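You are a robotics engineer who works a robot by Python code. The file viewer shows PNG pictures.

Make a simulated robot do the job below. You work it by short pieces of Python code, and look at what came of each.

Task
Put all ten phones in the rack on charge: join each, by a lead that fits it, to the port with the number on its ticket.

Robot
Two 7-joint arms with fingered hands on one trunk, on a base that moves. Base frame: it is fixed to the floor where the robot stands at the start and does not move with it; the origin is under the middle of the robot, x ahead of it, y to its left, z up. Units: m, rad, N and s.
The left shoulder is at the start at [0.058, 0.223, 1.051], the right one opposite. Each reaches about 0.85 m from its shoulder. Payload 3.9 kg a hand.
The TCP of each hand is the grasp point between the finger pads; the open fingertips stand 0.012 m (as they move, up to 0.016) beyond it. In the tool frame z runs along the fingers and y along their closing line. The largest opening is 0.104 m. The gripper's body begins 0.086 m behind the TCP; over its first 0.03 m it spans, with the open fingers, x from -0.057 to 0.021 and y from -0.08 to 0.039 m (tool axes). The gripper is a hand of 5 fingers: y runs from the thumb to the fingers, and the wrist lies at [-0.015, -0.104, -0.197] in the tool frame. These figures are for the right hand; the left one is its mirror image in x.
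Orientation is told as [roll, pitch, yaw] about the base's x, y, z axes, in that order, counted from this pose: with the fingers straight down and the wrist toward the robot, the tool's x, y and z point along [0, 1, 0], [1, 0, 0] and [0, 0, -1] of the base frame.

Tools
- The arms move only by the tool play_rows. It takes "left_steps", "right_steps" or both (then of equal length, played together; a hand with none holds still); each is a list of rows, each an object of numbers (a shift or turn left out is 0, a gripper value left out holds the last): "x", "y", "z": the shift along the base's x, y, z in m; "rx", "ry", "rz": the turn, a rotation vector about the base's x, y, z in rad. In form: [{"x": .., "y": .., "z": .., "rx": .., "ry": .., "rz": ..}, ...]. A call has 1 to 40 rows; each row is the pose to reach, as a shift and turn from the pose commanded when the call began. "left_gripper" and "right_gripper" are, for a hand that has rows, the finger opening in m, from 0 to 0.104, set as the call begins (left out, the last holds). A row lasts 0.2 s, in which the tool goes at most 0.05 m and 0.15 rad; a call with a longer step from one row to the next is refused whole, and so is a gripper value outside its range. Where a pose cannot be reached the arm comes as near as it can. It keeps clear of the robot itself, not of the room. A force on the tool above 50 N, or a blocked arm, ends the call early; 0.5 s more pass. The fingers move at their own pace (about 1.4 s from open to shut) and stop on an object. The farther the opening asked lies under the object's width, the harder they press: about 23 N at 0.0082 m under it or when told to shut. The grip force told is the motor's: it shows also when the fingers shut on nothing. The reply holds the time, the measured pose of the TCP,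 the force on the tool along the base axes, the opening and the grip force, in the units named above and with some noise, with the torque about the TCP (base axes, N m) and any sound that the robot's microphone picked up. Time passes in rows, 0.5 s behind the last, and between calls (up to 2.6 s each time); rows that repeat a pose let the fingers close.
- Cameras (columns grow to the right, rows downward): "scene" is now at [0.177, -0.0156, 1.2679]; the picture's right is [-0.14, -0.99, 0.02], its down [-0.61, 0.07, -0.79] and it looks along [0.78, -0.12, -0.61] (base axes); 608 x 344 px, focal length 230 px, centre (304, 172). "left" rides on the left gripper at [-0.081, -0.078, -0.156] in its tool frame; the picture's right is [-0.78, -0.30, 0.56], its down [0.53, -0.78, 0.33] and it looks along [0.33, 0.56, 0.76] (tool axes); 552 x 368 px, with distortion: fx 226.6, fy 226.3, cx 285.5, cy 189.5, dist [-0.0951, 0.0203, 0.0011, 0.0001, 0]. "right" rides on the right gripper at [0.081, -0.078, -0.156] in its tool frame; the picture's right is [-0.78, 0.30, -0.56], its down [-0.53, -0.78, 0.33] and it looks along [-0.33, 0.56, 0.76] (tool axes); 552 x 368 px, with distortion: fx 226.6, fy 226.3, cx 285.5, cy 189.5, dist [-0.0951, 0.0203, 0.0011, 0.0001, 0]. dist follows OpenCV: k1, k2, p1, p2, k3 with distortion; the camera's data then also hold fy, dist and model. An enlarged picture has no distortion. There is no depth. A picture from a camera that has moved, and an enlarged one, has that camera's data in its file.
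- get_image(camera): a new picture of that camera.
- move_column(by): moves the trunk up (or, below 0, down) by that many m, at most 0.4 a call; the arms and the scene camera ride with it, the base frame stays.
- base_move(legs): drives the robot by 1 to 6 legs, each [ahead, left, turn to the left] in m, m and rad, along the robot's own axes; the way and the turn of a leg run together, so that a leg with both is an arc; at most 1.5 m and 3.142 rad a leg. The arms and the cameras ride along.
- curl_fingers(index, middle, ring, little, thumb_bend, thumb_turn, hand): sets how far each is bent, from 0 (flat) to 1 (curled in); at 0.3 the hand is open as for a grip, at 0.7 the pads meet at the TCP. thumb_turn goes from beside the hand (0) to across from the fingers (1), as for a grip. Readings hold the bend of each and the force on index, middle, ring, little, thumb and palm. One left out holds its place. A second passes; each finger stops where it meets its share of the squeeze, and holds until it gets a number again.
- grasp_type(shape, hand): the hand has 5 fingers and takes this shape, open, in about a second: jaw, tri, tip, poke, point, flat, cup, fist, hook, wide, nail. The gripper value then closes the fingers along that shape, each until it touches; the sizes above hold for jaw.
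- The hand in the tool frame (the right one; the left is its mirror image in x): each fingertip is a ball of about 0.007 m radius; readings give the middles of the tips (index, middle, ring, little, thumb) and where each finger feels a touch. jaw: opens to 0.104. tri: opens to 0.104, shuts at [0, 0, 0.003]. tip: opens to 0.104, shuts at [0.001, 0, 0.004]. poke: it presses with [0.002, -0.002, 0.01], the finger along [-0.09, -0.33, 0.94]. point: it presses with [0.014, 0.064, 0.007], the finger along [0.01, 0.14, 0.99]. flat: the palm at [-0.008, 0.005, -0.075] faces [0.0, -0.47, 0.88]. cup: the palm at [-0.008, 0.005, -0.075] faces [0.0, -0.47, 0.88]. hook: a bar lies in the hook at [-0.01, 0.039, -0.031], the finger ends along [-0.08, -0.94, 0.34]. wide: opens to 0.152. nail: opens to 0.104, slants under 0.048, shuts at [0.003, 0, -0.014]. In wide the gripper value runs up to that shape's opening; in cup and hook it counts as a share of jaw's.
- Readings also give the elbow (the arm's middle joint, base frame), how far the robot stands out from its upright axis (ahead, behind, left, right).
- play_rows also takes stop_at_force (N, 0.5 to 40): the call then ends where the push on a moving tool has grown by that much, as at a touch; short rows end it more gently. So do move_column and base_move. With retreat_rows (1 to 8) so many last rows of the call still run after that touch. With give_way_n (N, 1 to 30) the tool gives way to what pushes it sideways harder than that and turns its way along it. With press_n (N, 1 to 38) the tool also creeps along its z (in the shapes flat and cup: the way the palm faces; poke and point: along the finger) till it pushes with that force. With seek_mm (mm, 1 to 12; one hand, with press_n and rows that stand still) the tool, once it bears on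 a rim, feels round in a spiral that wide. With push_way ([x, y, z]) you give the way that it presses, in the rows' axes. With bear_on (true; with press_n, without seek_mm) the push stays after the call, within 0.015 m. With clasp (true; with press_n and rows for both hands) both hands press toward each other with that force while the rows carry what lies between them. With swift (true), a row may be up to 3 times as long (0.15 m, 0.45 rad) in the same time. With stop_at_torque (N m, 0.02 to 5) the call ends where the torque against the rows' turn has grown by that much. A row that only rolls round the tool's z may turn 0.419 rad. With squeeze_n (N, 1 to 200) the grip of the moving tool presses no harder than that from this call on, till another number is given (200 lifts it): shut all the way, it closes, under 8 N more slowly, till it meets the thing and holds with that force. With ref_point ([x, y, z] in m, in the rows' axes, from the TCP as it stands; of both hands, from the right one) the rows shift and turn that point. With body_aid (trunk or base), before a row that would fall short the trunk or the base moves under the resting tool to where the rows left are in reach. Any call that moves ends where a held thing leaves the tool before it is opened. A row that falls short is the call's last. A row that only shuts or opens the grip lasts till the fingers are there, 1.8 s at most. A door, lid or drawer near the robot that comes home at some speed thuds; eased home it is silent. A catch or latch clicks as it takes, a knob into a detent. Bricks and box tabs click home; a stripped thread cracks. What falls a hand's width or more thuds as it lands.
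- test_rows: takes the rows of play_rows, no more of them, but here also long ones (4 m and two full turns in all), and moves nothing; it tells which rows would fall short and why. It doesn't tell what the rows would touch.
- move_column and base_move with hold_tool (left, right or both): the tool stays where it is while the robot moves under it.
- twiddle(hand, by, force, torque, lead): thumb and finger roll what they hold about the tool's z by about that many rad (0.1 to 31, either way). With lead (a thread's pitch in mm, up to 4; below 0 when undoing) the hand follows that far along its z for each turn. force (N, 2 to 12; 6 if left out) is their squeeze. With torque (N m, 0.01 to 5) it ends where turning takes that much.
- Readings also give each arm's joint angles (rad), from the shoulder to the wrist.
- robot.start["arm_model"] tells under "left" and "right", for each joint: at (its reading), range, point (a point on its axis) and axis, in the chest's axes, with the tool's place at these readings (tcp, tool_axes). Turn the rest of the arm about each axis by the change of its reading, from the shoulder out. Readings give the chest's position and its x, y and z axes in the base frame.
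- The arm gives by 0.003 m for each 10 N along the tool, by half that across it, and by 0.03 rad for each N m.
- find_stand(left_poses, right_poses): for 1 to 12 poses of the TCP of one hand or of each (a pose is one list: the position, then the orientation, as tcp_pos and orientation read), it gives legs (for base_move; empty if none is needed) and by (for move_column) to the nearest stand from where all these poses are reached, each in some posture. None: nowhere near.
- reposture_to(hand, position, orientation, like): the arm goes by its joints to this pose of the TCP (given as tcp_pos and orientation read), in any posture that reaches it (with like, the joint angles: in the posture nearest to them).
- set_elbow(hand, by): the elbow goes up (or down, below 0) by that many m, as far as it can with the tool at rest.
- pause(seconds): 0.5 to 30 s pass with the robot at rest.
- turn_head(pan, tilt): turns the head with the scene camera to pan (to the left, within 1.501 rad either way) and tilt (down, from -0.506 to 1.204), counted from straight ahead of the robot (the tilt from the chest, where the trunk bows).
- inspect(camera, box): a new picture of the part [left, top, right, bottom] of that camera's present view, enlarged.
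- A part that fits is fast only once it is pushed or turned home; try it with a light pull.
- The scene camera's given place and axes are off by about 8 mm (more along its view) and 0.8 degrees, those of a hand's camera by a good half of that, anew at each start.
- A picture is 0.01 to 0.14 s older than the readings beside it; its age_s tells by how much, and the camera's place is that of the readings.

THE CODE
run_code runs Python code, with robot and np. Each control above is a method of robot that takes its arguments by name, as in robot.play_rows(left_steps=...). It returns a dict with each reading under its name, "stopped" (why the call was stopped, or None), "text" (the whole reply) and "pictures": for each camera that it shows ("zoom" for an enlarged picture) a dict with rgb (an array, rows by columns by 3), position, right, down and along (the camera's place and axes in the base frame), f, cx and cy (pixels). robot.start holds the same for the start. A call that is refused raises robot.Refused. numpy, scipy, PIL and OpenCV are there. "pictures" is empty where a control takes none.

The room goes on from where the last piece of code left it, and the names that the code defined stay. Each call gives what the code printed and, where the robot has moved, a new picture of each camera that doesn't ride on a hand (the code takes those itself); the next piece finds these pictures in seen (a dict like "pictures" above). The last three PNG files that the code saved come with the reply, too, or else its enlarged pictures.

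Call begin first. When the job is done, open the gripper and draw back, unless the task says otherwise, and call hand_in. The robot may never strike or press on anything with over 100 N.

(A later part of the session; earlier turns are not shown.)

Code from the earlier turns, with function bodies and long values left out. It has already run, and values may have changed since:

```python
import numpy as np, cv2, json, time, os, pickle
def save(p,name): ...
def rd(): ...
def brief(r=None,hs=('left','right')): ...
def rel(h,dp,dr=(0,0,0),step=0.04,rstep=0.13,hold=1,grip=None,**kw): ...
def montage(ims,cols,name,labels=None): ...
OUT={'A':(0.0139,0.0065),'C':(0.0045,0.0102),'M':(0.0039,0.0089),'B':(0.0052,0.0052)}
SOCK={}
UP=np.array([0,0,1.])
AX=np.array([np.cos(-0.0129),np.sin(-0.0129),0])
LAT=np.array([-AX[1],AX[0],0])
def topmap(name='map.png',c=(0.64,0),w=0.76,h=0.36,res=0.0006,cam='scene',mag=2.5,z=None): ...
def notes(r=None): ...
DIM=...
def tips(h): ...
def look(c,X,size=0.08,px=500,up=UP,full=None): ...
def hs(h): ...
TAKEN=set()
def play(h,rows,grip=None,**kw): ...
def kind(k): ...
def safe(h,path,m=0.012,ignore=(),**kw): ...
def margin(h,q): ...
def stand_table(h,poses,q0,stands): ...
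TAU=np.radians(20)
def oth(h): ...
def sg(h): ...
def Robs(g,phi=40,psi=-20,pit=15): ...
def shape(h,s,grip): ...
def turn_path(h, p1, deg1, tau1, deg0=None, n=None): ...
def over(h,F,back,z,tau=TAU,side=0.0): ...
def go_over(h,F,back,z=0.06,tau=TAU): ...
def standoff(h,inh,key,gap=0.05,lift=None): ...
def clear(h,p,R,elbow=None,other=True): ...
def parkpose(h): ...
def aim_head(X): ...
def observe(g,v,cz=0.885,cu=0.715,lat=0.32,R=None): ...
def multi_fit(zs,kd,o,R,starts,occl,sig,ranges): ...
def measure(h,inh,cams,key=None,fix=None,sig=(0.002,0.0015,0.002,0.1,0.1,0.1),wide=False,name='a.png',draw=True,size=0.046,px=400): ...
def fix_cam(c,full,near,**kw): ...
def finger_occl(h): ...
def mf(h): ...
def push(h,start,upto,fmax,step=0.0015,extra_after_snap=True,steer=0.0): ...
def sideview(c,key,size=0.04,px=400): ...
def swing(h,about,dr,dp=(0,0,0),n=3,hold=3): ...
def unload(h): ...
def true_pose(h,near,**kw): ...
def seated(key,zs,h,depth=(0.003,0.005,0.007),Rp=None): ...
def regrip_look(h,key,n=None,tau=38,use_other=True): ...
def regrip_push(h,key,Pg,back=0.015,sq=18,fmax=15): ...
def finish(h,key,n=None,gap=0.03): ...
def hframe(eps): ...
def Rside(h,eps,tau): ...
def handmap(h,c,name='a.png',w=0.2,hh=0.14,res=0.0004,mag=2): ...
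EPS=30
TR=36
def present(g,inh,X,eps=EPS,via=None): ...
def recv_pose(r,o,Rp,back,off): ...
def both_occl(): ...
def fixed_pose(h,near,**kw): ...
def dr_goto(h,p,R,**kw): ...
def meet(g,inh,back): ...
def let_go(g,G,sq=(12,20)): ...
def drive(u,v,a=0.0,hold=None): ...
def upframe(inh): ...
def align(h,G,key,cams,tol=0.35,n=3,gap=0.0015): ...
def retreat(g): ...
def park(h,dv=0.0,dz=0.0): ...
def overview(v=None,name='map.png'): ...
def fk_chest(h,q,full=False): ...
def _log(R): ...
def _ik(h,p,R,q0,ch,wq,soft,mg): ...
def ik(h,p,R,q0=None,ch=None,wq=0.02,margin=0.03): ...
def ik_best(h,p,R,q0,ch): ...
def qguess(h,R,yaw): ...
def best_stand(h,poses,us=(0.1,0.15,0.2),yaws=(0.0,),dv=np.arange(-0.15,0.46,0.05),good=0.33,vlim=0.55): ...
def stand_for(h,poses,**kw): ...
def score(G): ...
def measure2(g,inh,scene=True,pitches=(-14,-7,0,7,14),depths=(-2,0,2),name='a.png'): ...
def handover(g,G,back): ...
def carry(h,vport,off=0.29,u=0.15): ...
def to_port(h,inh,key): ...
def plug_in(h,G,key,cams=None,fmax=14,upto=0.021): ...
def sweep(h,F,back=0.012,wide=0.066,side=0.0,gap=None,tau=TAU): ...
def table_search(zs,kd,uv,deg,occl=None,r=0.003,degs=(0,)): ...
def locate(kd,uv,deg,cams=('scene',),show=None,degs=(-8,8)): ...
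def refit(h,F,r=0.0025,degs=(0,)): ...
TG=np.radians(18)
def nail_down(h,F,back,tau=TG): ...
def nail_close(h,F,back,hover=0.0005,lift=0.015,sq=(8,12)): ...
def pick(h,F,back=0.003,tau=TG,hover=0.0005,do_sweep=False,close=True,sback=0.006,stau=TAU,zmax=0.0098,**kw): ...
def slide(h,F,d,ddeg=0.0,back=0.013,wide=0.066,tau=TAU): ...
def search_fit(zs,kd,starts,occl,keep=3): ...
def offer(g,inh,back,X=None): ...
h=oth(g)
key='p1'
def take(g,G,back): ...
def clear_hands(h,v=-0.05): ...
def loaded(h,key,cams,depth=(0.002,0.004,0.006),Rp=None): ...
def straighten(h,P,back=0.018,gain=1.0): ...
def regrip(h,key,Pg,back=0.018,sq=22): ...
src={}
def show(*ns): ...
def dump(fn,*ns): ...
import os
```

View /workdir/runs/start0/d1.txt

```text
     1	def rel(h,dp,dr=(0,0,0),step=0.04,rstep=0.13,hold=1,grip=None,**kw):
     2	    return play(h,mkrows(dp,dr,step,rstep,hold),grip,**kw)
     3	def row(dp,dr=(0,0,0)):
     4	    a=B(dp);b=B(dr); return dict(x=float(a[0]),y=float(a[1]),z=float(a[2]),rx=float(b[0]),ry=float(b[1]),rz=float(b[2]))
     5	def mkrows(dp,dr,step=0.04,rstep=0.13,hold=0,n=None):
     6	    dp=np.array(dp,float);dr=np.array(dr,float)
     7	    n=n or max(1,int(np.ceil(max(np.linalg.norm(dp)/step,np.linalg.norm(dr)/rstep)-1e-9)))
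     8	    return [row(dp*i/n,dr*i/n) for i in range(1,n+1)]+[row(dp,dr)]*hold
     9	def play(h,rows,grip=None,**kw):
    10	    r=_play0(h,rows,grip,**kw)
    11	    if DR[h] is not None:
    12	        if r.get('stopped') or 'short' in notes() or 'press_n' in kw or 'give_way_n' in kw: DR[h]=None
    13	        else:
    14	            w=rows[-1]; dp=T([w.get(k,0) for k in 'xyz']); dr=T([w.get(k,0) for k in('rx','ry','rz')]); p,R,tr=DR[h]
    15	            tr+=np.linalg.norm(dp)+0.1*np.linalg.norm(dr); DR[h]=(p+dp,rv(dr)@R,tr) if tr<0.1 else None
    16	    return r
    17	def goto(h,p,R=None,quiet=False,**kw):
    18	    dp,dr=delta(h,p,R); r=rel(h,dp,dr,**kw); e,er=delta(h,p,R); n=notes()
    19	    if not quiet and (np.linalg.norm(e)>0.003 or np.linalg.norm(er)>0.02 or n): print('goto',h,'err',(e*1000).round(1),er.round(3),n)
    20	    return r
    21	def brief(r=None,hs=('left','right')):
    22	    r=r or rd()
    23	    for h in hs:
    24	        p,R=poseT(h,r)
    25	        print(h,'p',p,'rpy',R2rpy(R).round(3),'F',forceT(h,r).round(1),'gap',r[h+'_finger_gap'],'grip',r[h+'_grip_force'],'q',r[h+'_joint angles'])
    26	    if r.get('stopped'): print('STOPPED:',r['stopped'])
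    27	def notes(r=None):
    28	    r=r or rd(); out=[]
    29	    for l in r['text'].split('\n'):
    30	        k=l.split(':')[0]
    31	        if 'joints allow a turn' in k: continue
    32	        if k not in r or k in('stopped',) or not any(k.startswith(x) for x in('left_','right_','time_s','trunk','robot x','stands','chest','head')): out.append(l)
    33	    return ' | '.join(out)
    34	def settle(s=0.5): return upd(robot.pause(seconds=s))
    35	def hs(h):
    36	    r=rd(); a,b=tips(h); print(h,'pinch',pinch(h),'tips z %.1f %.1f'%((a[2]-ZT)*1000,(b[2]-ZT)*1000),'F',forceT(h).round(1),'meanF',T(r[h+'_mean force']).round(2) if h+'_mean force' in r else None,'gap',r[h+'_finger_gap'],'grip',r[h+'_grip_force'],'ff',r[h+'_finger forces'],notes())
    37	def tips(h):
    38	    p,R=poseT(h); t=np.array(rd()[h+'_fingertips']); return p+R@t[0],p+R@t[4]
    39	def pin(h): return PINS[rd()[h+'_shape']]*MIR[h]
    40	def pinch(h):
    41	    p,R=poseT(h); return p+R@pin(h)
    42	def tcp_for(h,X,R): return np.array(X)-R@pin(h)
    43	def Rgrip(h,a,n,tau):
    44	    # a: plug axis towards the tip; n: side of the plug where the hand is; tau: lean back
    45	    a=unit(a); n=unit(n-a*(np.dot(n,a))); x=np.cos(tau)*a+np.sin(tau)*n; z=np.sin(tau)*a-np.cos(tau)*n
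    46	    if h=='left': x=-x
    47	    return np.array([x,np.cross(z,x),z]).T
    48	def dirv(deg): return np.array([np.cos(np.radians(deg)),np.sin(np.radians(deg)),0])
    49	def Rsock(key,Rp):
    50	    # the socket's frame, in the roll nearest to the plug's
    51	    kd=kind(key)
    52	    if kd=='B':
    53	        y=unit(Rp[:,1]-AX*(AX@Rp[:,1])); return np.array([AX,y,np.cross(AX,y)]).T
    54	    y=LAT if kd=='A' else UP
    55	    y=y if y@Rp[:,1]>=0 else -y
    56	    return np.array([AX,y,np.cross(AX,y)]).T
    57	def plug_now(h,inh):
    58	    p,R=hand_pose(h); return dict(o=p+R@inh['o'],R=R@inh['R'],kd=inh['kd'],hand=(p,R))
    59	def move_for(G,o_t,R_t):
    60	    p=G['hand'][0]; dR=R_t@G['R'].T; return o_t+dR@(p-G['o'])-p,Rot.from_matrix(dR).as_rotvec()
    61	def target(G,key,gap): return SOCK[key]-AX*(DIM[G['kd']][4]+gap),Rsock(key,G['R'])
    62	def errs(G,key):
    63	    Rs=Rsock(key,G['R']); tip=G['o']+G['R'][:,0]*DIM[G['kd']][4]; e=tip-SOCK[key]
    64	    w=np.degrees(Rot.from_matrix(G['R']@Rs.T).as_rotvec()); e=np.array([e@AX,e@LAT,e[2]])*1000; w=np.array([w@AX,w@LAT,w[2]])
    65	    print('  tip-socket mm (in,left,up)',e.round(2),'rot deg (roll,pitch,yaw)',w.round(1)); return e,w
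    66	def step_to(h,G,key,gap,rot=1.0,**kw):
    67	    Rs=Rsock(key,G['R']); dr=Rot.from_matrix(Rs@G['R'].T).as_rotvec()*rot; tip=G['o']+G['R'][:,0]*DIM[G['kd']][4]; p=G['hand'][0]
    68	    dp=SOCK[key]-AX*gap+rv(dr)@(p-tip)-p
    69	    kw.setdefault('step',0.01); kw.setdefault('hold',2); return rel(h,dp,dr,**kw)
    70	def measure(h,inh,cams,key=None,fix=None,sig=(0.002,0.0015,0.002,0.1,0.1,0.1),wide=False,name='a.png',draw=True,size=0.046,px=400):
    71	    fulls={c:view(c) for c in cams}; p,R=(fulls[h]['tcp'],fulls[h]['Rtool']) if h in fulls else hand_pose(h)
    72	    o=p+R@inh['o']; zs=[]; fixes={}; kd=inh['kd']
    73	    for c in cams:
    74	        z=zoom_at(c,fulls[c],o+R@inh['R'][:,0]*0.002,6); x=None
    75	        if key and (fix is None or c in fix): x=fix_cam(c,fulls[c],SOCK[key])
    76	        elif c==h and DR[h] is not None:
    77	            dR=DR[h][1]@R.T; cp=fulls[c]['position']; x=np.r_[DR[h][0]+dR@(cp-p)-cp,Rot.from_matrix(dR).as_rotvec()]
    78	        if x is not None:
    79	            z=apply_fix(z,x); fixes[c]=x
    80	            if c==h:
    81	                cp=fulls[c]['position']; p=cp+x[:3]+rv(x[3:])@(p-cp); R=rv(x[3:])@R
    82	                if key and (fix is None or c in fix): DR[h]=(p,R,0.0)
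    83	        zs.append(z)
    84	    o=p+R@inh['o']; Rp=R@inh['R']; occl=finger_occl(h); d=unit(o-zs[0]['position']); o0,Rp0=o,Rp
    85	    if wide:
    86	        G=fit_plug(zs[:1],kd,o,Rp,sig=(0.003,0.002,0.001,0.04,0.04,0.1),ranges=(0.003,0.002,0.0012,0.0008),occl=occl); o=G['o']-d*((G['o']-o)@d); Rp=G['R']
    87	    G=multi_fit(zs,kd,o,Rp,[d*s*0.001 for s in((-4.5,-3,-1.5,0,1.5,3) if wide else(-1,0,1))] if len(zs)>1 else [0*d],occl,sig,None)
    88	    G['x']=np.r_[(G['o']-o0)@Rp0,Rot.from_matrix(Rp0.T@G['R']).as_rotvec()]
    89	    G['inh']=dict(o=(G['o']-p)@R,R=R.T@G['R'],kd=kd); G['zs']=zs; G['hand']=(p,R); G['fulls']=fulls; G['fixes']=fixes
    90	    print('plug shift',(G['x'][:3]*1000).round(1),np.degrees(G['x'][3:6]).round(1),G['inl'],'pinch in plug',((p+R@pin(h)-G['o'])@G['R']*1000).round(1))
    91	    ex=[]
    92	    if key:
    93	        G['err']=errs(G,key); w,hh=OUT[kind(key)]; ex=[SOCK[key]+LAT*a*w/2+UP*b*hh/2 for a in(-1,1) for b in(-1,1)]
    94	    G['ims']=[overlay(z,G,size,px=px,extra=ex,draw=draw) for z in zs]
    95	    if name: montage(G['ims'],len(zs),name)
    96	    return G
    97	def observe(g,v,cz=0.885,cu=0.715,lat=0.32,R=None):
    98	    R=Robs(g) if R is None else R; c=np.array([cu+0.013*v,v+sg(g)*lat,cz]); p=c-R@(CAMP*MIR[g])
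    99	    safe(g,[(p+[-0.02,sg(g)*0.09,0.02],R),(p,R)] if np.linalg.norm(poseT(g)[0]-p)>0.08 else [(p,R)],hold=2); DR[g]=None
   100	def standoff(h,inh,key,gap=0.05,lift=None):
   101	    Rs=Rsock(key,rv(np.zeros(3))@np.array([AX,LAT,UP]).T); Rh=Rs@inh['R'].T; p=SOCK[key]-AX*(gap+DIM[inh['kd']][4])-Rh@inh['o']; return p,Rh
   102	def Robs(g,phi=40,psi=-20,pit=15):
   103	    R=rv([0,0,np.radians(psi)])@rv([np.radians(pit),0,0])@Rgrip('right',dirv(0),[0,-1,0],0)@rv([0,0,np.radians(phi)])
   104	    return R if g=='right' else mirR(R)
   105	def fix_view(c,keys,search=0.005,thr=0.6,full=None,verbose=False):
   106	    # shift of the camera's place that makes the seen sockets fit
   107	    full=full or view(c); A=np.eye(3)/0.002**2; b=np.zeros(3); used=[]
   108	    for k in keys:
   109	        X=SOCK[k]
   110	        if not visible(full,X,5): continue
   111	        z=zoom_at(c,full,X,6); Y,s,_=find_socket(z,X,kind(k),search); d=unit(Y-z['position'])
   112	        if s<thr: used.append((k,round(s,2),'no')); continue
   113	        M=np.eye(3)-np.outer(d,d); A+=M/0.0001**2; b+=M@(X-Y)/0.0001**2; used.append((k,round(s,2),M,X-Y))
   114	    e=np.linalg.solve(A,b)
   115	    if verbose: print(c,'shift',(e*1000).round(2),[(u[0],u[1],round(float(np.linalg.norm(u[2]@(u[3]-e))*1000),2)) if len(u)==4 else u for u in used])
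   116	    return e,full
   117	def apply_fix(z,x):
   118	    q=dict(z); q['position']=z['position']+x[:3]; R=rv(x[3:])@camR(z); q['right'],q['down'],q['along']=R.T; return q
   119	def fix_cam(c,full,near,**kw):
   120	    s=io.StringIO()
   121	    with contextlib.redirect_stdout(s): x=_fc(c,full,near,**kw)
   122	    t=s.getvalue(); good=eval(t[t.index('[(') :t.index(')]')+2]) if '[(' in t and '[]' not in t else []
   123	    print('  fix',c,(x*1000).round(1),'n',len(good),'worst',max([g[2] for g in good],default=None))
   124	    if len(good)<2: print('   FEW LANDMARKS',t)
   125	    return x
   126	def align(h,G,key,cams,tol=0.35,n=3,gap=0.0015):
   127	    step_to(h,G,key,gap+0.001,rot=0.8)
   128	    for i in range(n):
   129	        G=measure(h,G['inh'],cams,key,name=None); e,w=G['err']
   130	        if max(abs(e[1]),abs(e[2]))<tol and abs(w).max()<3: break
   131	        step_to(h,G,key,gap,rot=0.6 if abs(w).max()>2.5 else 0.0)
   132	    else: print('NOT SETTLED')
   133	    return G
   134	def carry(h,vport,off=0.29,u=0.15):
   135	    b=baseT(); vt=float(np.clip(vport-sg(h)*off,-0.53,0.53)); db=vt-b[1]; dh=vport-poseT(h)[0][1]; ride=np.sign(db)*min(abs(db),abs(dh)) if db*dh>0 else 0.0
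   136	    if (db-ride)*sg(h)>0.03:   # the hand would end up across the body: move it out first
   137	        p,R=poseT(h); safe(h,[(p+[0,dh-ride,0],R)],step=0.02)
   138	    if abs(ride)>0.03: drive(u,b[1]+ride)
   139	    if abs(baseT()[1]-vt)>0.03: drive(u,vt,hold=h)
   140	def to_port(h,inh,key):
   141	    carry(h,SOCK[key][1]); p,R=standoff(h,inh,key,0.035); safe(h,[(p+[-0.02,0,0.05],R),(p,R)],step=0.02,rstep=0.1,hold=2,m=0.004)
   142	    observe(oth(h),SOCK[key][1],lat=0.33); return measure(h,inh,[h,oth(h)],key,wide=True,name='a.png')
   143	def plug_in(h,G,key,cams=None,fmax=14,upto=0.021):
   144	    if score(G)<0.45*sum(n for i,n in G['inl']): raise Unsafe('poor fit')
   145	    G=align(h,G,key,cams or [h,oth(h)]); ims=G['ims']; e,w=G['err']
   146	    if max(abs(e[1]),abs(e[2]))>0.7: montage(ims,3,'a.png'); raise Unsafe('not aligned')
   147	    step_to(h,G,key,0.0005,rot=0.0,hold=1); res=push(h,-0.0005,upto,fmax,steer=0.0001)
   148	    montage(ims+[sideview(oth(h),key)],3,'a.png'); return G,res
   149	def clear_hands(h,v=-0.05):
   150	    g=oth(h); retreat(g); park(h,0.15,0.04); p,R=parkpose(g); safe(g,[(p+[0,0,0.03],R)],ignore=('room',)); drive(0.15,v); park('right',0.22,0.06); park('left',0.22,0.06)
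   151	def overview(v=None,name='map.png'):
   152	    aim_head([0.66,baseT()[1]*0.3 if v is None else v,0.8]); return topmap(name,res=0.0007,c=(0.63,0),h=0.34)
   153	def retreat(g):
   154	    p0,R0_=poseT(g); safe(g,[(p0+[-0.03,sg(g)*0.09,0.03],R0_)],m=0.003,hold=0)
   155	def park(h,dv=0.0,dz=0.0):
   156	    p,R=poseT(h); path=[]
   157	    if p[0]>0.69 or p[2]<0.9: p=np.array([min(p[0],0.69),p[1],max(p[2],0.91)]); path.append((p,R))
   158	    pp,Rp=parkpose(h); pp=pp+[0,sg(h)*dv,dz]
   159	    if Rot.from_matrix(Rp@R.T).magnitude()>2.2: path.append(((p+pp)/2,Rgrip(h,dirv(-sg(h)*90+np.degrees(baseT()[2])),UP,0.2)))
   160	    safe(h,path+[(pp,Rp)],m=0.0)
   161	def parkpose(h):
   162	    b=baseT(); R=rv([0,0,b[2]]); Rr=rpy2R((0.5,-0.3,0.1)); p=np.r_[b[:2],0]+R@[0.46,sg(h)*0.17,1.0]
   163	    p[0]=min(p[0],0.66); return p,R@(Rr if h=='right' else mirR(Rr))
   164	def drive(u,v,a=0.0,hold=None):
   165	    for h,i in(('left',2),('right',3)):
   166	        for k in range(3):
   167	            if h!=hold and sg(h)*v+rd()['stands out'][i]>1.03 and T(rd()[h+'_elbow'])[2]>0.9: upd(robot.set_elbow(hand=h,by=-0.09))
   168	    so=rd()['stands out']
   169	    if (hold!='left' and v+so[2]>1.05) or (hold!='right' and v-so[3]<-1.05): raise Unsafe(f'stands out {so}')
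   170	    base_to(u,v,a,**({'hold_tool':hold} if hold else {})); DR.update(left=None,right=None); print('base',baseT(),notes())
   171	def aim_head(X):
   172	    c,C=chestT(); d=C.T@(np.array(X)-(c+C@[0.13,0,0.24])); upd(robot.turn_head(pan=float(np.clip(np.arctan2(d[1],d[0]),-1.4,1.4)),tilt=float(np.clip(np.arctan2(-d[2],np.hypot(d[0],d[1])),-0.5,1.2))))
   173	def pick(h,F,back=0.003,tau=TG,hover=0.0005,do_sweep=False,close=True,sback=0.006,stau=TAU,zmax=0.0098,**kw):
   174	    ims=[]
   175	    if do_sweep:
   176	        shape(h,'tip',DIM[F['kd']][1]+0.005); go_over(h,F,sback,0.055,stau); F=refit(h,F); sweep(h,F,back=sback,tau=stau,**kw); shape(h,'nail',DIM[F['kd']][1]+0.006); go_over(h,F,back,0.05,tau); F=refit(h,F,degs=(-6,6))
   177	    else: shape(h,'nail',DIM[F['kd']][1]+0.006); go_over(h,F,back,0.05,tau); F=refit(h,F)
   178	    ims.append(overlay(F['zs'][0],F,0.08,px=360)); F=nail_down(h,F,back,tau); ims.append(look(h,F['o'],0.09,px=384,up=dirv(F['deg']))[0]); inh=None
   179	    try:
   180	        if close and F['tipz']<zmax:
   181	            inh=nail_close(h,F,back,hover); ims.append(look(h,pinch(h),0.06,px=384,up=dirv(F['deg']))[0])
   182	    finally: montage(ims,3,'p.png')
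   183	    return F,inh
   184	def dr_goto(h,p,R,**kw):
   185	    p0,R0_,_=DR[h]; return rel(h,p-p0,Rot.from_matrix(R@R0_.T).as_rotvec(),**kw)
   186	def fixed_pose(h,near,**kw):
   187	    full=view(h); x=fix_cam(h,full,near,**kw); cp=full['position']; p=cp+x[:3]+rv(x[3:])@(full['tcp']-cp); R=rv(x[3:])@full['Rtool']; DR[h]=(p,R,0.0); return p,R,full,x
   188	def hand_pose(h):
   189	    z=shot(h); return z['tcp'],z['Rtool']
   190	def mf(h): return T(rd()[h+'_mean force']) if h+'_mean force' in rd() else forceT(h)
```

View /workdir/runs/start0/d2.txt

```text
     1	def spheres(h,p,R,elbow=None):
     2	    S=np.vstack([[[0,s*0.016,pin(h)[2],.008] for s in(-1,1)],SPH]); C=p+(S[:,:3]*MIR[h])@R.T; r=S[:,3]
     3	    if elbow is not None: w=C[12]; C=np.vstack([C]+[w+(elbow-w)*s for s in(.2,.4,.6,.8,1)]); r=np.r_[r,[.045]*4,.055]
     4	    return C,r
     5	def boxd(C,lo,hi):
     6	    d=np.maximum(np.array(lo)-C,C-np.array(hi)); return np.linalg.norm(np.maximum(d,0),axis=1)+np.minimum(d.max(1),0)
     7	def clear(h,p,R,elbow=None,other=True):
     8	    d=_clear(h,p,R,elbow,other); C,r=spheres(h,p,R,elbow); x=1.08-abs(C[:,1])-r; d['room']=(float(x.min()),int(x.argmin())); return d
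     9	def path_clear(h,path,arm=True):
    10	    last=poseT(h); q=np.array(rd()[h+'_joint angles']); worst={}; ikerr=0
    11	    for p,R in path:
    12	        p=np.array(p,float); R=last[1] if R is None else R; dr=Rot.from_matrix(R@last[1].T).as_rotvec(); n=max(1,int(max(np.linalg.norm(p-last[0])/0.03,np.linalg.norm(dr)/0.15)+1))
    13	        for i in range(1,n+1):
    14	            a=last[0]+(p-last[0])*i/n; A=rv(dr*i/n)@last[1]; el=None
    15	            if arm: q,e1,e2=ik(h,a,A,q,wq=0.01,margin=0.0); el=fkT(h,q)[2][3]; ikerr=max(ikerr,e1+0.1*e2)
    16	            for k,v in clear(h,a,A,el).items():
    17	                if k not in worst or v[0]<worst[k][0]: worst[k]=v
    18	        last=(p,R)
    19	    return worst,ikerr,q
    20	def safe(h,path,m=0.012,ignore=(),**kw):
    21	    w,e,q=path_clear(h,path); bad={k:(round(v[0],3),v[1]) for k,v in w.items() if v[0]<(m if k!='other' else max(m,0.02)) and k not in ignore}
    22	    if bad: raise Unsafe(f'{h} too near: {bad}')
    23	    if e>0.004: raise Unsafe(f'{h} out of reach {e:.3f} q {q.round(2)}')
    24	    r=follow(h,path,**kw); ep,er=delta(h,path[-1][0],path[-1][1])
    25	    if r.get('stopped') or np.linalg.norm(ep)>0.006 or np.linalg.norm(er)>0.04: raise Unsafe(f'{h} did not arrive: {ep} {er} {notes()} q {rd()[h+"_joint angles"]}')
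    26	    return r
    27	def follow(h,path,hold=1,**kw):
    28	    # path: list of (p,R) in the table frame
    29	    p0,R0_=poseT(h); pts=[]; last=(p0,R0_)
    30	    for p,R in path:
    31	        p=np.array(p,float); R=last[1] if R is None else R; dr=Rot.from_matrix(R@last[1].T).as_rotvec()
    32	        n=max(1,int(np.ceil(max(np.linalg.norm(p-last[0])/kw.get('step',0.04),np.linalg.norm(dr)/kw.get('rstep',0.13))-1e-9)))
    33	        for i in range(1,n+1): pts.append((last[0]+(p-last[0])*i/n,rv(dr*i/n)@last[1]))
    34	        last=(p,R)
    35	    kw={k:v for k,v in kw.items() if k not in('step','rstep')}
    36	    pts+=[pts[-1]]*hold
    37	    while pts:
    38	        ch=pts[:40]; pts=pts[40:]
    39	        r=play(h,[row(p-p0,Rot.from_matrix(R@R0_.T).as_rotvec()) for p,R in ch],**kw); p0,R0_=ch[-1]
    40	        if r.get('stopped') or 'short' in notes(): break
    41	    e,er=delta(h,*last); n=notes()
    42	    if np.linalg.norm(e)>0.004 or np.linalg.norm(er)>0.03 or n: print('follow',h,'err',(e*1000).round(1),er.round(3),n)
    43	    return r
    44	def jpath(h,q1,n=None):
    45	    q0=np.array(rd()[h+'_joint angles']); p0,R0_=poseT(h); a0,A0,_=fkT(h,q0)
    46	    P=[fkT(h,q0+(q1-q0)*s)[:2] for s in np.linspace(0,1,201)]
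    47	    out=[]; last=P[0]
    48	    for i,(a,A) in enumerate(P[1:]):
    49	        if np.linalg.norm(a-last[0])>0.036 or Rot.from_matrix(A@last[1].T).magnitude()>0.115 or i==199: out.append((a,A)); last=(a,A)
    50	    return [(a+p0-a0,A@A0.T@R0_) for a,A in out]
    51	def margin(h,q):
    52	    lo,hi=np.array(AM[h]['range']).T; m=np.minimum(q-lo,hi-q); m[3]=min(hi[3]-q[3],q[3]-0.6); return m
    53	def ik(h,p,R,q0=None,ch=None,wq=0.02,margin=0.03): return _ik(h,np.array(p,float),R,rd()[h+'_joint angles'] if q0 is None else q0,ch or chestT(),wq*3,0,margin)
    54	def _ik(h,p,R,q0,ch,wq,soft,mg):
    55	    c,C=ch; p=C.T@(p-c); R=C.T@R; lo,hi=np.array(AM[h]['range']).T; lo=lo+mg; hi=hi-mg; q0=np.clip(np.array(q0,float),lo,hi); q=q0.copy(); lo2=lo.copy(); lo2[3]=0.6
    56	    for it in range(60):
    57	        a,A,P,X=fk_chest(h,q,True); e=np.r_[(p-a)*30,_log(R@A.T)*6]; J=np.vstack([np.cross(X,a-P).T*30,X.T*6])
    58	        rows=[J,np.eye(7)*wq]; rhs=[e,(q0-q)*wq]
    59	        w=np.where((q<lo2+soft)|(q>hi-soft),0.3,0.0) if soft else np.zeros(7); tq=np.where(q<(lo+hi)/2,lo2+soft,hi-soft)
    60	        if soft: rows+=[np.diag(w),np.eye(7)[2:3]*0.03]; rhs+=[(tq-q)*w,[(-1.2-q[2])*0.03]]
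    61	        M=np.vstack(rows); b=np.concatenate(rhs); free=np.ones(7,bool)
    62	        for k in range(3):
    63	            dq=np.zeros(7); Mf=M[:,free]; dq[free]=np.linalg.solve(Mf.T@Mf+0.003*np.eye(free.sum()),Mf.T@b); hit=free&(((q<=lo+1e-6)&(dq<0))|((q>=hi-1e-6)&(dq>0)))
    64	            if not hit.any(): break
    65	            free&=~hit
    66	        m=abs(dq).max(); q=np.clip(q+dq*min(1,0.25/max(m,1e-9)),lo,hi)
    67	        if m<1e-3: break
    68	    a,A=fk_chest(h,q); return q,np.linalg.norm(p-a),np.linalg.norm(_log(R@A.T))
    69	def ik_best(h,p,R,q0,ch):
    70	    q,a,b=_ik(h,np.array(p,float),R,q0,ch,0.0,0.45,0.0); return q,a+0.1*b
    71	def qguess(h,R,yaw):
    72	    y=R[:,1]*sg(h); d=(-sg(h)*(np.degrees(np.arctan2(y[1],y[0])-yaw)-90)+90)%360-90
    73	    if abs(y[2])>0.6: return np.array([0.8,0.6,-0.8,1.8,1.2,-1.0,2.4])
    74	    tab=np.array([[1.1,0.5,-1.2,1.6,0.4,-1.8,2.4],[1.1,0.9,-1.1,2.1,0.5,-1.4,1.9],[1.17,1.07,-1.18,2.09,0.93,-0.87,1.28],[1.12,0.97,-1.0,1.8,1.6,-0.94,0.27],[1.33,0.51,-1.03,1.1,1.92,-1.75,-0.82]])
    75	    return np.array([np.interp(d,[0,60,90,120,180],tab[:,i]) for i in range(7)])
    76	def best_stand(h,poses,us=(0.1,0.15,0.2),yaws=(0.0,),dv=np.arange(-0.15,0.46,0.05),good=0.33,vlim=0.55):
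    77	    b=baseT(); v0=np.mean([p[1] for p,_ in poses]); out=[]
    78	    for st in [tuple(b)]+[(u,v0-sg(h)*d,a) for u in us for d in dv for a in yaws]:
    79	        if abs(st[1])>vlim: continue
    80	        ch=chat(np.array(st)-b); m=9
    81	        for p,R in poses:
    82	            q,e=ik_best(h,p,R,qguess(h,R,st[2]),ch); m=min(m,margin(h,q).min()-50*e)
    83	        out.append((min(m,good)-0.15*np.hypot(st[0]-b[0],st[1]-b[1])-0.1*abs(st[2])-(0.02 if st!=tuple(b) else 0),round(float(m),2),np.round(st,3)))
    84	    out.sort(key=lambda t:-t[0]); return out[0][2],out[0][1]
    85	def stand_for(h,poses,**kw):
    86	    st,m=best_stand(h,poses,**kw); print('stand',st,'margin',m)
    87	    if np.abs(st-baseT()).max()>0.004: drive(*st)
    88	def shape(h,s,grip):
    89	    if rd()[h+'_shape']!=s: upd(robot.grasp_type(shape=s,hand=h))
    90	    n=int(abs(rd()[h+'_finger_gap']-grip)/0.104*7)+3; play(h,[{}]*n,grip=grip,squeeze_n=5)
    91	def turn_path(h,p1,deg1,tau1,deg0=None,n=None):
    92	    # from the present pose to a leaning pinch, turning about the vertical through the hand's own side
    93	    p0,R0_=poseT(h)
    94	    if deg0 is None: y=R0_[:,1]*sg(h); deg0=np.degrees(np.arctan2(y[1],y[0]))-90
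    95	    mid=-sg(h)*90+np.degrees(baseT()[2]); w=lambda d:(d-mid+180)%360-180+mid; deg0=w(deg0); deg1=w(deg1)
    96	    n=n or max(1,int(abs(deg1-deg0)/50)+1)
    97	    return [(p0+(np.array(p1)-p0)*i/n,Rgrip(h,dirv(deg0+(deg1-deg0)*i/n),UP,tau1)) for i in range(1,n+1)]
    98	def finger_occl(h):
    99	    f=_fo(h); o=np.array([0.7817,0.0021,0]); M=np.array([AX,LAT,UP]).T
   100	    boxes=[((-0.0003,-0.308,0.7),(0.16,0.308,0.8803))]
   101	    for i in range(1,11):
   102	        s=(SOCK[f's{i}']-o)@M; b=KIND[i]=='B'; boxes.append(((s[0]-0.0003,s[1]-(0.008 if b else 0.0065),0.88),(0.15,s[1]+(0.008 if b else 0.0065),0.922 if b else 0.946)))
   103	    def occl(z,X):
   104	        out=f(z,X); P=(X-o)@M; D=(z['position']-o)@M-P; D[np.abs(D)<1e-9]=1e-9
   105	        for lo,hi in boxes:
   106	            t0=(np.array(lo)-P)/D; t1=(np.array(hi)-P)/D; a=np.minimum(t0,t1).max(1); b=np.maximum(t0,t1).min(1); out|=(b>np.maximum(a,0))&(a<1)
   107	        return out
   108	    return occl
   109	def hframe(eps): 
   110	    a=np.array([np.cos(np.radians(eps)),0,np.sin(np.radians(eps))]); return a
   111	def Rside(h,eps,tau): return Rgrip(h,hframe(eps),[0,sg(h),0],np.radians(tau))
   112	def handmap(h,c,name='a.png',w=0.2,hh=0.14,res=0.0004,mag=2):
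   113	    full=view(h); c=np.array([c[0],c[1],ZT+0.006]); z=zoom_at(h,full,c,mag); im=grid(rectify(z,c,[0,-1,0],[-1,0,0],w,hh,res),c,res,0.02)
   114	    if name: save(im,name)
   115	    return im
   116	def topmap(name='map.png',c=(0.64,0),w=0.76,h=0.36,res=0.0006,cam='scene',mag=2.5,z=None):
   117	    c=np.array([c[0],c[1],ZT+0.004 if z is None else z]); full=view(cam); out=rectify(full,c,[0,-1,0],[-1,0,0],w,h,res)
   118	    n=max(1,int(round(w/0.26)))
   119	    for i in range(n):
   120	        v=c[1]+w/2-(i+0.5)*w/n
   121	        cs=np.array([[c[0]+a*h/2,v+b*w/n/2,c[2]] for a in(-1,1) for b in(-1,1)]); uv=proj(full,cs); W,H=SIZE[cam]
   122	        lo=np.clip(uv.min(0),0,[W-30,H-30]);hi=np.clip(uv.max(0),lo+20,[W,H])
   123	        zz=cal(shot(cam,[lo[0],lo[1],hi[0],hi[1]])); im=rectify(zz,c,[0,-1,0],[-1,0,0],w,h,res)
   124	        m=cv2.erode((im.sum(2)>0).astype(np.uint8),np.ones((7,7),np.uint8))>0; out[m]=im[m]
   125	    out=grid(out,c,res)
   126	    if name: save(out,name)
   127	    return out
   128	def grid(im,c,res,step=0.05,ex=(0,-1,0),ey=(-1,0,0)):
   129	    im=im.copy(); H,W=im.shape[:2]
   130	    for u in np.arange(np.ceil((c[0]-H*res/2)/step)*step,c[0]+H*res/2,step):
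   131	        y=int(round(H//2-(u-c[0])/res)); cv2.line(im,(0,y),(10,y),(255,0,255),1); cv2.putText(im,'%.3g'%u,(12,y+4),cv2.FONT_HERSHEY_SIMPLEX,0.4,(255,0,255),1)
   132	        for v in np.arange(np.ceil((c[1]-W*res/2)/step)*step,c[1]+W*res/2,step):
   133	            x=int(round(W//2-(v-c[1])/res)); cv2.drawMarker(im,(x,y),(255,0,255),cv2.MARKER_CROSS,5,1)
   134	    for v in np.arange(np.ceil((c[1]-W*res/2)/step)*step,c[1]+W*res/2,step):
   135	        x=int(round(W//2-(v-c[1])/res)); cv2.putText(im,'%.3g'%(round(v,4)+0),(x-16,H-6),cv2.FONT_HERSHEY_SIMPLEX,0.4,(255,0,255),1)
   136	    return im
   137	def look(c,X,size=0.08,px=500,up=UP,full=None):
   138	    full=full or view(c); dist=np.linalg.norm(np.array(X)-full['position']); cs=unit(np.array(X)-full['position'])@full['along']
   139	    mag=float(np.clip(SIZE[c][1]/(size*1.1/dist*full['f']/cs**1.3),1,6)); z=zoom_at(c,full,X,mag); return upright(z,X,size,px,up),z
   140	def upright(z,X,size=0.08,px=500,up=UP):
   141	    # a virtual upright camera aimed at X
   142	    d=unit(np.array(X)-z['position']); ex=unit(np.cross(d,up)); ey=np.cross(d,ex)
   143	    return rectify(z,X,ex,ey,size,size*0.75,size/px)
   144	def overlay(z,F,size=0.056,px=420,extra=None,draw=True):
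   145	    o,R,kd=F['o'],F['R'],F['kd']; d=F.get('d',DIM[kd]); c=proj(z,o+R@[-0.005,0,0]); ppm=z['f']/((o-z['position'])@z['along']); s=px/(size*ppm)
   146	    A=np.array([[s,0,px/2-0.5-s*(c[0]-.5)],[0,s,px*0.4-0.5-s*(c[1]-.5)]]); im=cv2.warpAffine(z['rgb'],A,(px,int(px*.8)),flags=cv2.INTER_CUBIC)
   147	    tr=lambda X:tuple((((proj(z,X)-c)*s+[px/2-.5,px*.4-.5])*16).round().astype(int).tolist())
   148	    if draw:
   149	        PP=parts(kd,d)
   150	        for k,a,b,t,n in samples(z,kd,o,R,d,ds=0.001): cv2.circle(im,tr(o+R@(PP[k][a]*(1-t)+PP[k][b]*t)),14,(255,0,255) if k==0 else (255,140,0),-1,cv2.LINE_AA,4)
   151	    for X in (extra if extra is not None else []): cv2.circle(im,tr(np.array(X)),20,(255,255,0),-1,cv2.LINE_AA,4)
   152	    return im
   153	def zoom_at(c,full,X,mag=6,name=None):
   154	    W,H=SIZE[c]; uv=proj(cal(full) if 'raw' not in full else full,X); w=W/mag/2;h=H/mag/2
   155	    x=np.clip(uv[0],w,W-w); y=np.clip(uv[1],h,H-h)
   156	    return cal(shot(c,[x-w,y-h,x+w,y+h],name))
   157	def view(c,name=None): return cal(shot(c,name=name))
   158	def shot(c,box=None,name=None):
   159	    if box is None: p=robot.get_image(camera=c)['pictures'][c]
   160	    else: p=robot.inspect(camera=c,box=[int(round(x)) for x in box])['pictures']['zoom']
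   161	    p=camT(p); p['cam']=c
   162	    if c!='scene':
   163	        Rc=camR(p)@camaxes(c).T; U_,_,V_=np.linalg.svd(Rc); Rc=U_@V_; t=poseT(c)[0]
   164	        p['position']=t+Rc@(CAMP*MIR[c]); p['tcp']=t; p['Rtool']=Rc
   165	    if name: save(p,name)
   166	    return p
   167	def parts(kd,d=None):
   168	    L,W,Tk,r,l,w,t=DIM[kd] if d is None else d
   169	    return [rbox(-L,0,W,Tk,r), cyl(0,l,w/2) if kd=='B' else rbox(0,l,w,t,0.0002), cyl(-L-0.02,-L,0.002,0.003)]
   170	def kind(k): return k if k[0]=='l' else 'A' if k[0]=='p' else KIND[int(k[1:])]
   171	def find_socket(z,X,kd,search=0.012):
   172	    if kd[0]!='l': return _fs(z,X,kd,search)
   173	    res=0.0002; im=rectify(z,X,-LAT,-UP,0.036+2*search,0.028+2*search,res)
   174	    J=np.array([proj(z,X+d*res)-proj(z,X) for d in(-LAT,-UP)]).T; sp=1.2 if z['cam']=='right' else 0.8
   175	    C=np.linalg.inv(J.T@J)*sp**2+np.eye(2)*0.2; n=15; gx,gy=np.meshgrid(np.arange(-n,n+1),np.arange(-n,n+1)); P=np.stack([gx,gy],-1); K=np.exp(-0.5*np.einsum('...i,ij,...j',P,np.linalg.inv(C),P)).astype(np.float32); K/=K.sum()
   176	    hp=lambda a:cv2.GaussianBlur(a,(0,0),1.2)-cv2.GaussianBlur(a,(0,0),5)
   177	    t=hp(cv2.filter2D(LAB[kd].mean(2).astype(np.float32),-1,K))[8:-8,8:-8]; i,j,s=peak(cv2.matchTemplate(hp(im.mean(2).astype(np.float32)),t,cv2.TM_CCOEFF_NORMED))
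   178	    i+=t.shape[1]//2-im.shape[1]//2; j+=t.shape[0]//2-im.shape[0]//2
   179	    return np.array(X)-LAT*i*res-UP*j*res,s,im
   180	def touch_down(h,dz=0.02,force=2.0):
   181	    rel(h,[0,0,-dz],step=0.002,hold=0,stop_at_force=force); return rd().get('stopped')
   182	def slide(h,F,d,ddeg=0.0,back=0.013,wide=0.066,tau=TAU):
   183	    shape(h,'tip',DIM[F['kd']][1]+0.005); go_over(h,F,back,0.05,tau); F=refit(h,F); goto(h,*over(h,F,back,0.02,tau),hold=1); touch_down(h,0.018); rel(h,[0,0,0.0007],hold=0)
   184	    play(h,[{}]*7,grip=0.0,squeeze_n=3); print('slide grip',rd()[h+'_finger_gap'],rd()[h+'_finger forces'][0::4])
   185	    rel(h,[d[0],d[1],0.0004],[0,0,np.radians(ddeg)],step=0.008,rstep=0.08,hold=1); print(rd()[h+'_finger_gap'],notes()); c=pinch(h); play(h,[{}]*6,grip=wide); rel(h,[0,0,0.045],step=0.02)
   186	    deg=F['deg']+ddeg; return refit(h,dict(F,o=np.r_[(c+dirv(deg)*back)[:2],F['o'][2]],deg=deg),r=0.004,degs=(-15,0,15))
   187	def multi_fit(zs,kd,o,R,starts,occl,sig,ranges):
   188	    res=[]
   189	    for d in starts:
   190	        G=fit_plug(zs,kd,o+d,R,sig=sig,ranges=(0.0012,0.0008,0.0006),occl=occl); res.append((sum(i-0.7*(n-i) for i,n in G['inl']),G))
   191	    res.sort(key=lambda t:-t[0]); G=res[0][1]
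   192	    G=fit_plug(zs,kd,G['o'],G['R'],sig=sig,ranges=(0.0008,0.0006,0.0005),occl=occl)
   193	    G['x']=np.r_[(G['o']-o)@R,Rot.from_matrix(R.T@G['R']).as_rotvec()]; return G
   194	def search_fit(zs,kd,starts,occl,keep=3):
   195	    res=[fit_plug(zs,kd,o,R,sig=(0.002,0.0015,0.002,0.08,0.1,0.08),ranges=(0.0018,0.001),occl=occl) for o,R in starts]; res.sort(key=lambda G:-G['st'])
   196	    res=[fit_plug(zs,kd,G['o'],G['R'],sig=(0.002,0.0015,0.002,0.08,0.1,0.08),ranges=(0.001,0.0007,0.0005),occl=occl) for G in res[:keep]]
   197	    return max(res,key=lambda G:G['st'])
   198	def montage(ims,cols,name,labels=None):
   199	    h=max(i.shape[0] for i in ims); w=max(i.shape[1] for i in ims); rows=(len(ims)+cols-1)//cols
   200	    M=np.zeros((rows*h,cols*w,3),np.uint8)
   201	    for k,i in enumerate(ims):
   202	        i=i.copy()
   203	        if labels is not None: cv2.putText(i,str(list(labels)[k]),(4,18),cv2.FONT_HERSHEY_SIMPLEX,0.6,(255,0,255),2)
   204	        M[(k//cols)*h:(k//cols)*h+i.shape[0],(k%cols)*w:(k%cols)*w+i.shape[1]]=i
   205	    if name: save(M,name)
   206	    return M
```

```python
print(h,key); brief(); hs(h)
P=loaded(h,key,['right','left'])
montage(P['ims']+[sideview('left',key),look('right',SOCK[key]-AX*0.02,0.08,400)[0],look('left',SOCK[key]-AX*0.02,0.08,400)[0],look('scene',SOCK[key]-AX*0.02,0.12,400)[0]],3,'a.png')
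a,b=tips(h); print(a-SOCK[key],b-SOCK[key], rd()[h+'_touch'], rd()[h+'_fingertips'])
```

```text
right p1
left p [0.6626 0.4395 0.9197] rpy [ 1.963  0.837 -2.492] F [ 0.7 -0.4 -0.3] gap 0.0268 grip 0.0 q [0.737, 0.234, -0.644, 1.412, 1.73, -1.145, 2.679]
right p [0.7517 0.2703 0.8329] rpy [ 0.622 -0.004 -1.586] F [-15.5  -0.9   0.7] gap 0.0 grip 5.6 q [1.035, 0.546, -1.159, 1.566, 0.202, -1.803, 2.566]
right pinch [0.7537 0.2708 0.8301] tips z 49.3 48.1 F [-15.5  -0.9   0.7] meanF [-15.63  -1.2    0.09] gap 0.0 grip 5.6 ff [14.0, 0.1, 0.0, 0.1, 6.0, 0.1] 
  fix right [-0.6 -0.5  0.6  1.1 -0.7  0.3] n 4 worst 0.06
  fix left [ 1.7  0.8 -1.4  0.6 -0.4  0.7] n 2 worst 0.03
  tip-socket mm (in,left,up) [ 5.64  0.25 -0.04] rot deg (roll,pitch,yaw) [0.7 0.2 7.5]
  fit [(52, 68), (69, 78)]
[-0.0306 -0.0104 -0.0007] [-0.0344  0.005  -0.002 ] [[0.0028, 0.0061, 0.0054], None, None, None, [-0.0002, -0.002, 0.0019]] [[0.0013, 0.0088, 0.0035], [-0.0079, -0.0015, -0.0581], [-0.0251, -0.0049, -0.0653], [-0.037, -0.0063, -0.0702], [-0.0027, -0.0066, 0.0021]]
at 1162 s; pictures: a.png
```

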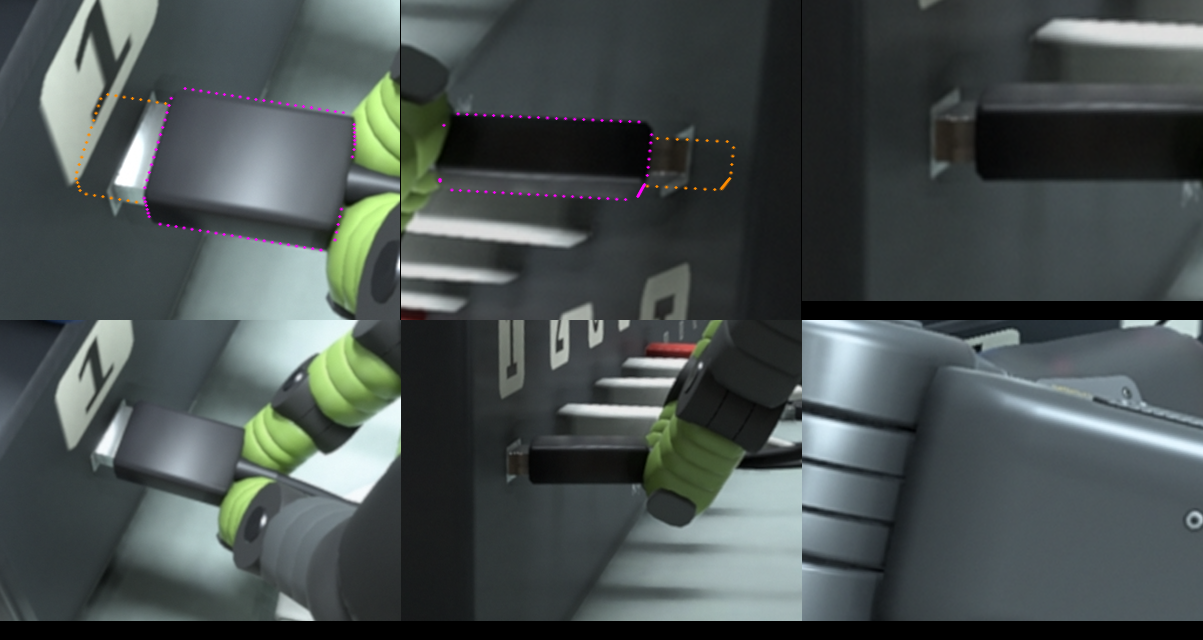

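```python
rel(h,-AX*0.0035,step=0.001,hold=3); hs(h)
for i in range(3):
    swing(h,SOCK[key],[0,0,-np.radians(2.5)],n=2,hold=3); hs(h)
P=loaded(h,key,['right','left'])
montage(P['ims']+[sideview('left',key)],3,'a.png')
a,b=tips(h); print(a-SOCK[key],b-SOCK[key], rd()[h+'_touch'])
```

```text
right pinch [0.7534 0.2709 0.8304] tips z 49.6 48.4 F [-10.8  -1.1   0.3] meanF [-10.52  -1.02   0.05] gap 0.0 grip 5.9 ff [11.2, 0.1, 0.0, 0.1, 5.5, 0.0] 
right pinch [0.7522 0.2718 0.8312] tips z 50.4 49.2 F [-8.1 -1.3 -0.1] meanF [-8.54 -1.57 -0.03] gap 0.0 grip 5.8 ff [10.3, 0.0, 0.0, 0.0, 5.5, 0.0] 
right pinch [0.7538 0.2724 0.8294] tips z 48.6 47.4 F [-8.9 -1.   0. ] meanF [-8.4  -1.25  0.11] gap 0.0 grip 5.5 ff [9.7, 0.0, 0.0, 0.0, 5.6, 0.1] 
right pinch [0.7547 0.2745 0.8292] tips z 48.5 47.2 F [-7.2 -1.5  0.1] meanF [-7.86 -0.94 -0.2 ] gap 0.0 grip 6.5 ff [9.9, 0.0, 0.0, 0.1, 5.3, 0.0] 
  fix right [-0.9  0.1  1.1  1.2 -0.3 -0.4] n 4 worst 0.07
  fix left [ 0.7  0.7 -0.4  0.3 -0.8  0.3] n 2 worst 0.04
  tip-socket mm (in,left,up) [ 6.78 -0.21 -0.69] rot deg (roll,pitch,yaw) [ 7.3 -0.9  1.3]
  fit [(65, 78), (59, 65)]
[-0.0308 -0.0067 -0.0016] [-0.032   0.0081 -0.0029] [[0.0028, 0.0059, 0.0056], None, None, None, [0.0016, -0.0027, 0.0021]]
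at 1167 s; pictures: scene, a.png
```

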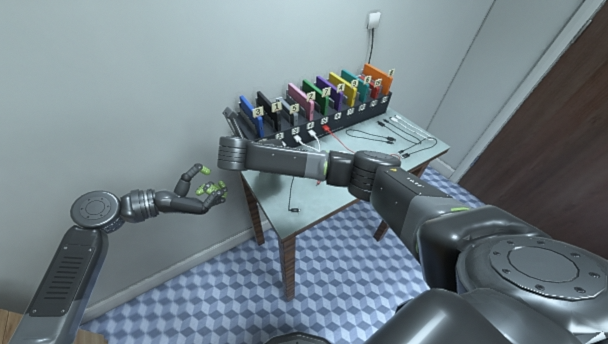

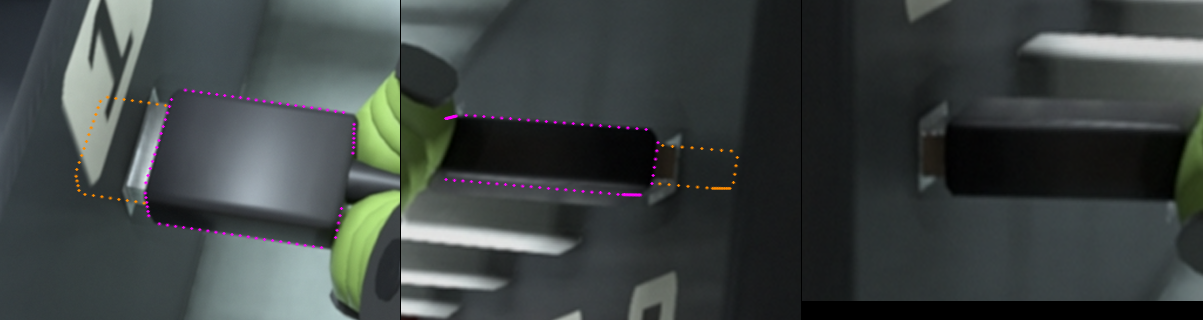

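```python
res=push(h,0,0.009,17,step=0.001); print(res); hs(h)
P=loaded(h,key,['right','left'],depth=(0.006,0.008))
montage(P['ims']+[sideview('left',key)],3,'a.png')
```

```text
push  1.0:[-8.8, -0.7, 0.2]  2.0:[-9.4, -1.1, -0.2]  3.0:[-9.5, -0.7, -0.0] heard: snap
(0.003, True, None)
right pinch [0.7567 0.2743 0.8304] tips z 49.7 47.3 F [-9.6 -0.7 -0.3] meanF [-9.51 -0.65 -0.02] gap 0.0 grip 6.4 ff [10.6, 0.0, 0.0, 0.0, 5.6, 0.0] heard: snap
  fix right [-0.   0.4  0.3  0.4  0.6  0.3] n 4 worst 0.04
  fix left [ 0.8  0.4 -0.4  0.2 -0.5  0.3] n 2 worst 0.03
  tip-socket mm (in,left,up) [ 9.02  0.12 -0.08] rot deg (roll,pitch,yaw) [-0.1  0.8  0.5]
  fit [(31, 56), (59, 61)]
at 1170 s; pictures: scene, a.png
```

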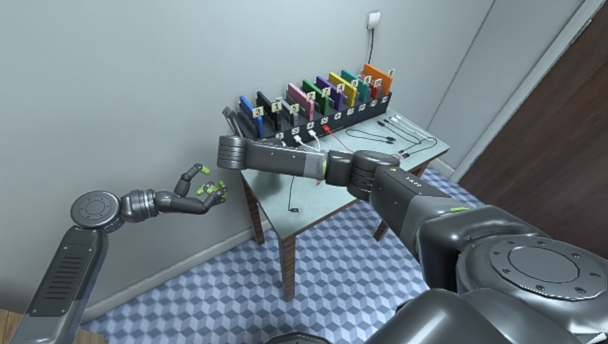

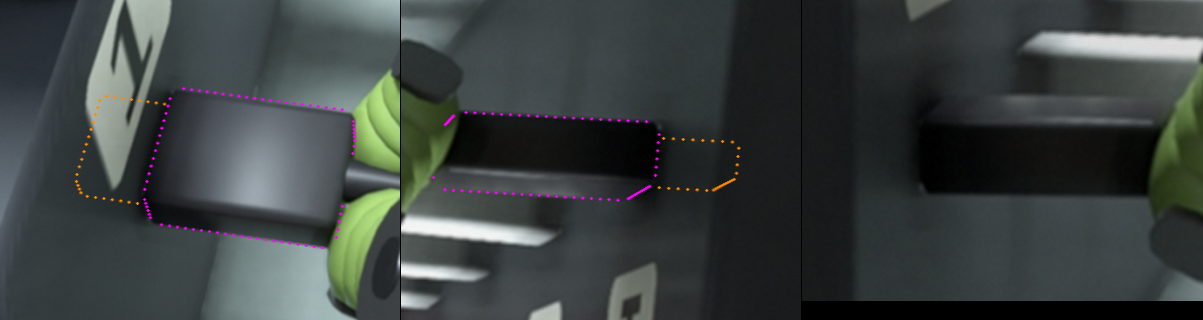

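```python
rel(h,-AX*0.004,step=0.001,hold=3); print(mf(h).round(1))
for i in range(6):
    rel(h,-AX*0.001,hold=3); f=mf(h); print(f.round(1),notes())
    if f@AX>1.4: break
play(h,[{}]*4,grip=0.028); TAKEN.add('p1'); rel(h,-AX*0.012+UP*0.045,step=0.012); im=sideview('left',key)
clear_hands(h,v=-0.05); overview(); save(im,'a.png')
```

```text
[-2.5 -0.4 -0.1]
[-0.7  0.1 -0.3] 
[ 0.6 -0.7 -0. ] 
[ 2.1 -0.4 -0. ] 
base [ 0.1504 -0.0513  0.0015]
at 1200 s; pictures: scene, map.png, a.png
```

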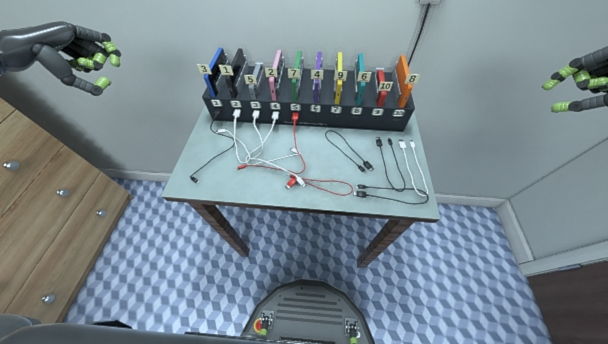

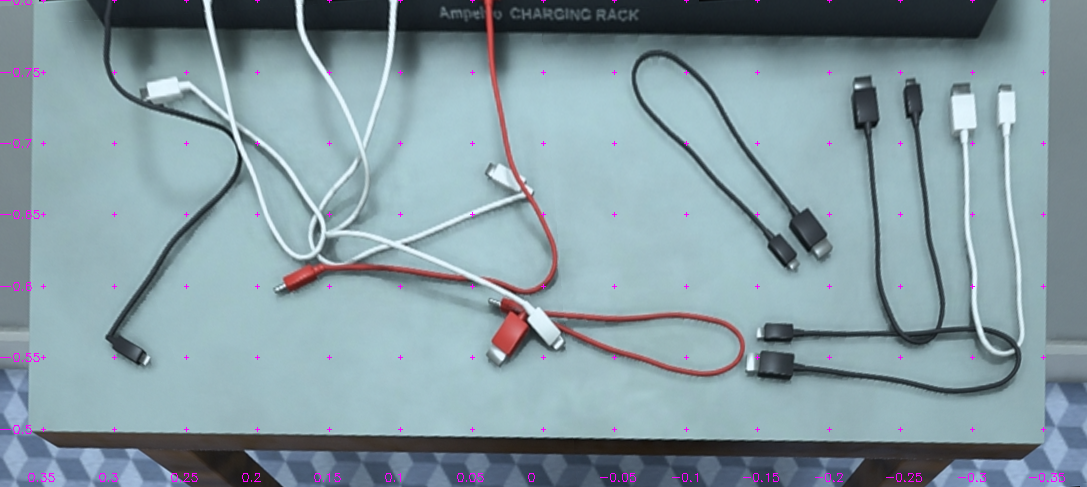

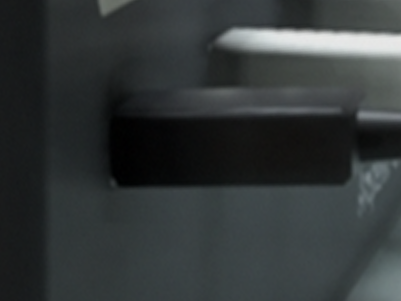

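```python
aim_head([0.6,-0.2,0.8])
a=topmap(None,c=(0.57,-0.25),w=0.24,h=0.13,res=0.00025)
aim_head([0.6,0.02,0.8])
b=topmap(None,c=(0.575,0.0),w=0.2,h=0.13,res=0.00025)
save(a,'a.png'); save(b,'b.png')
```

```text
at 1202 s; pictures: scene, a.png, b.png
```

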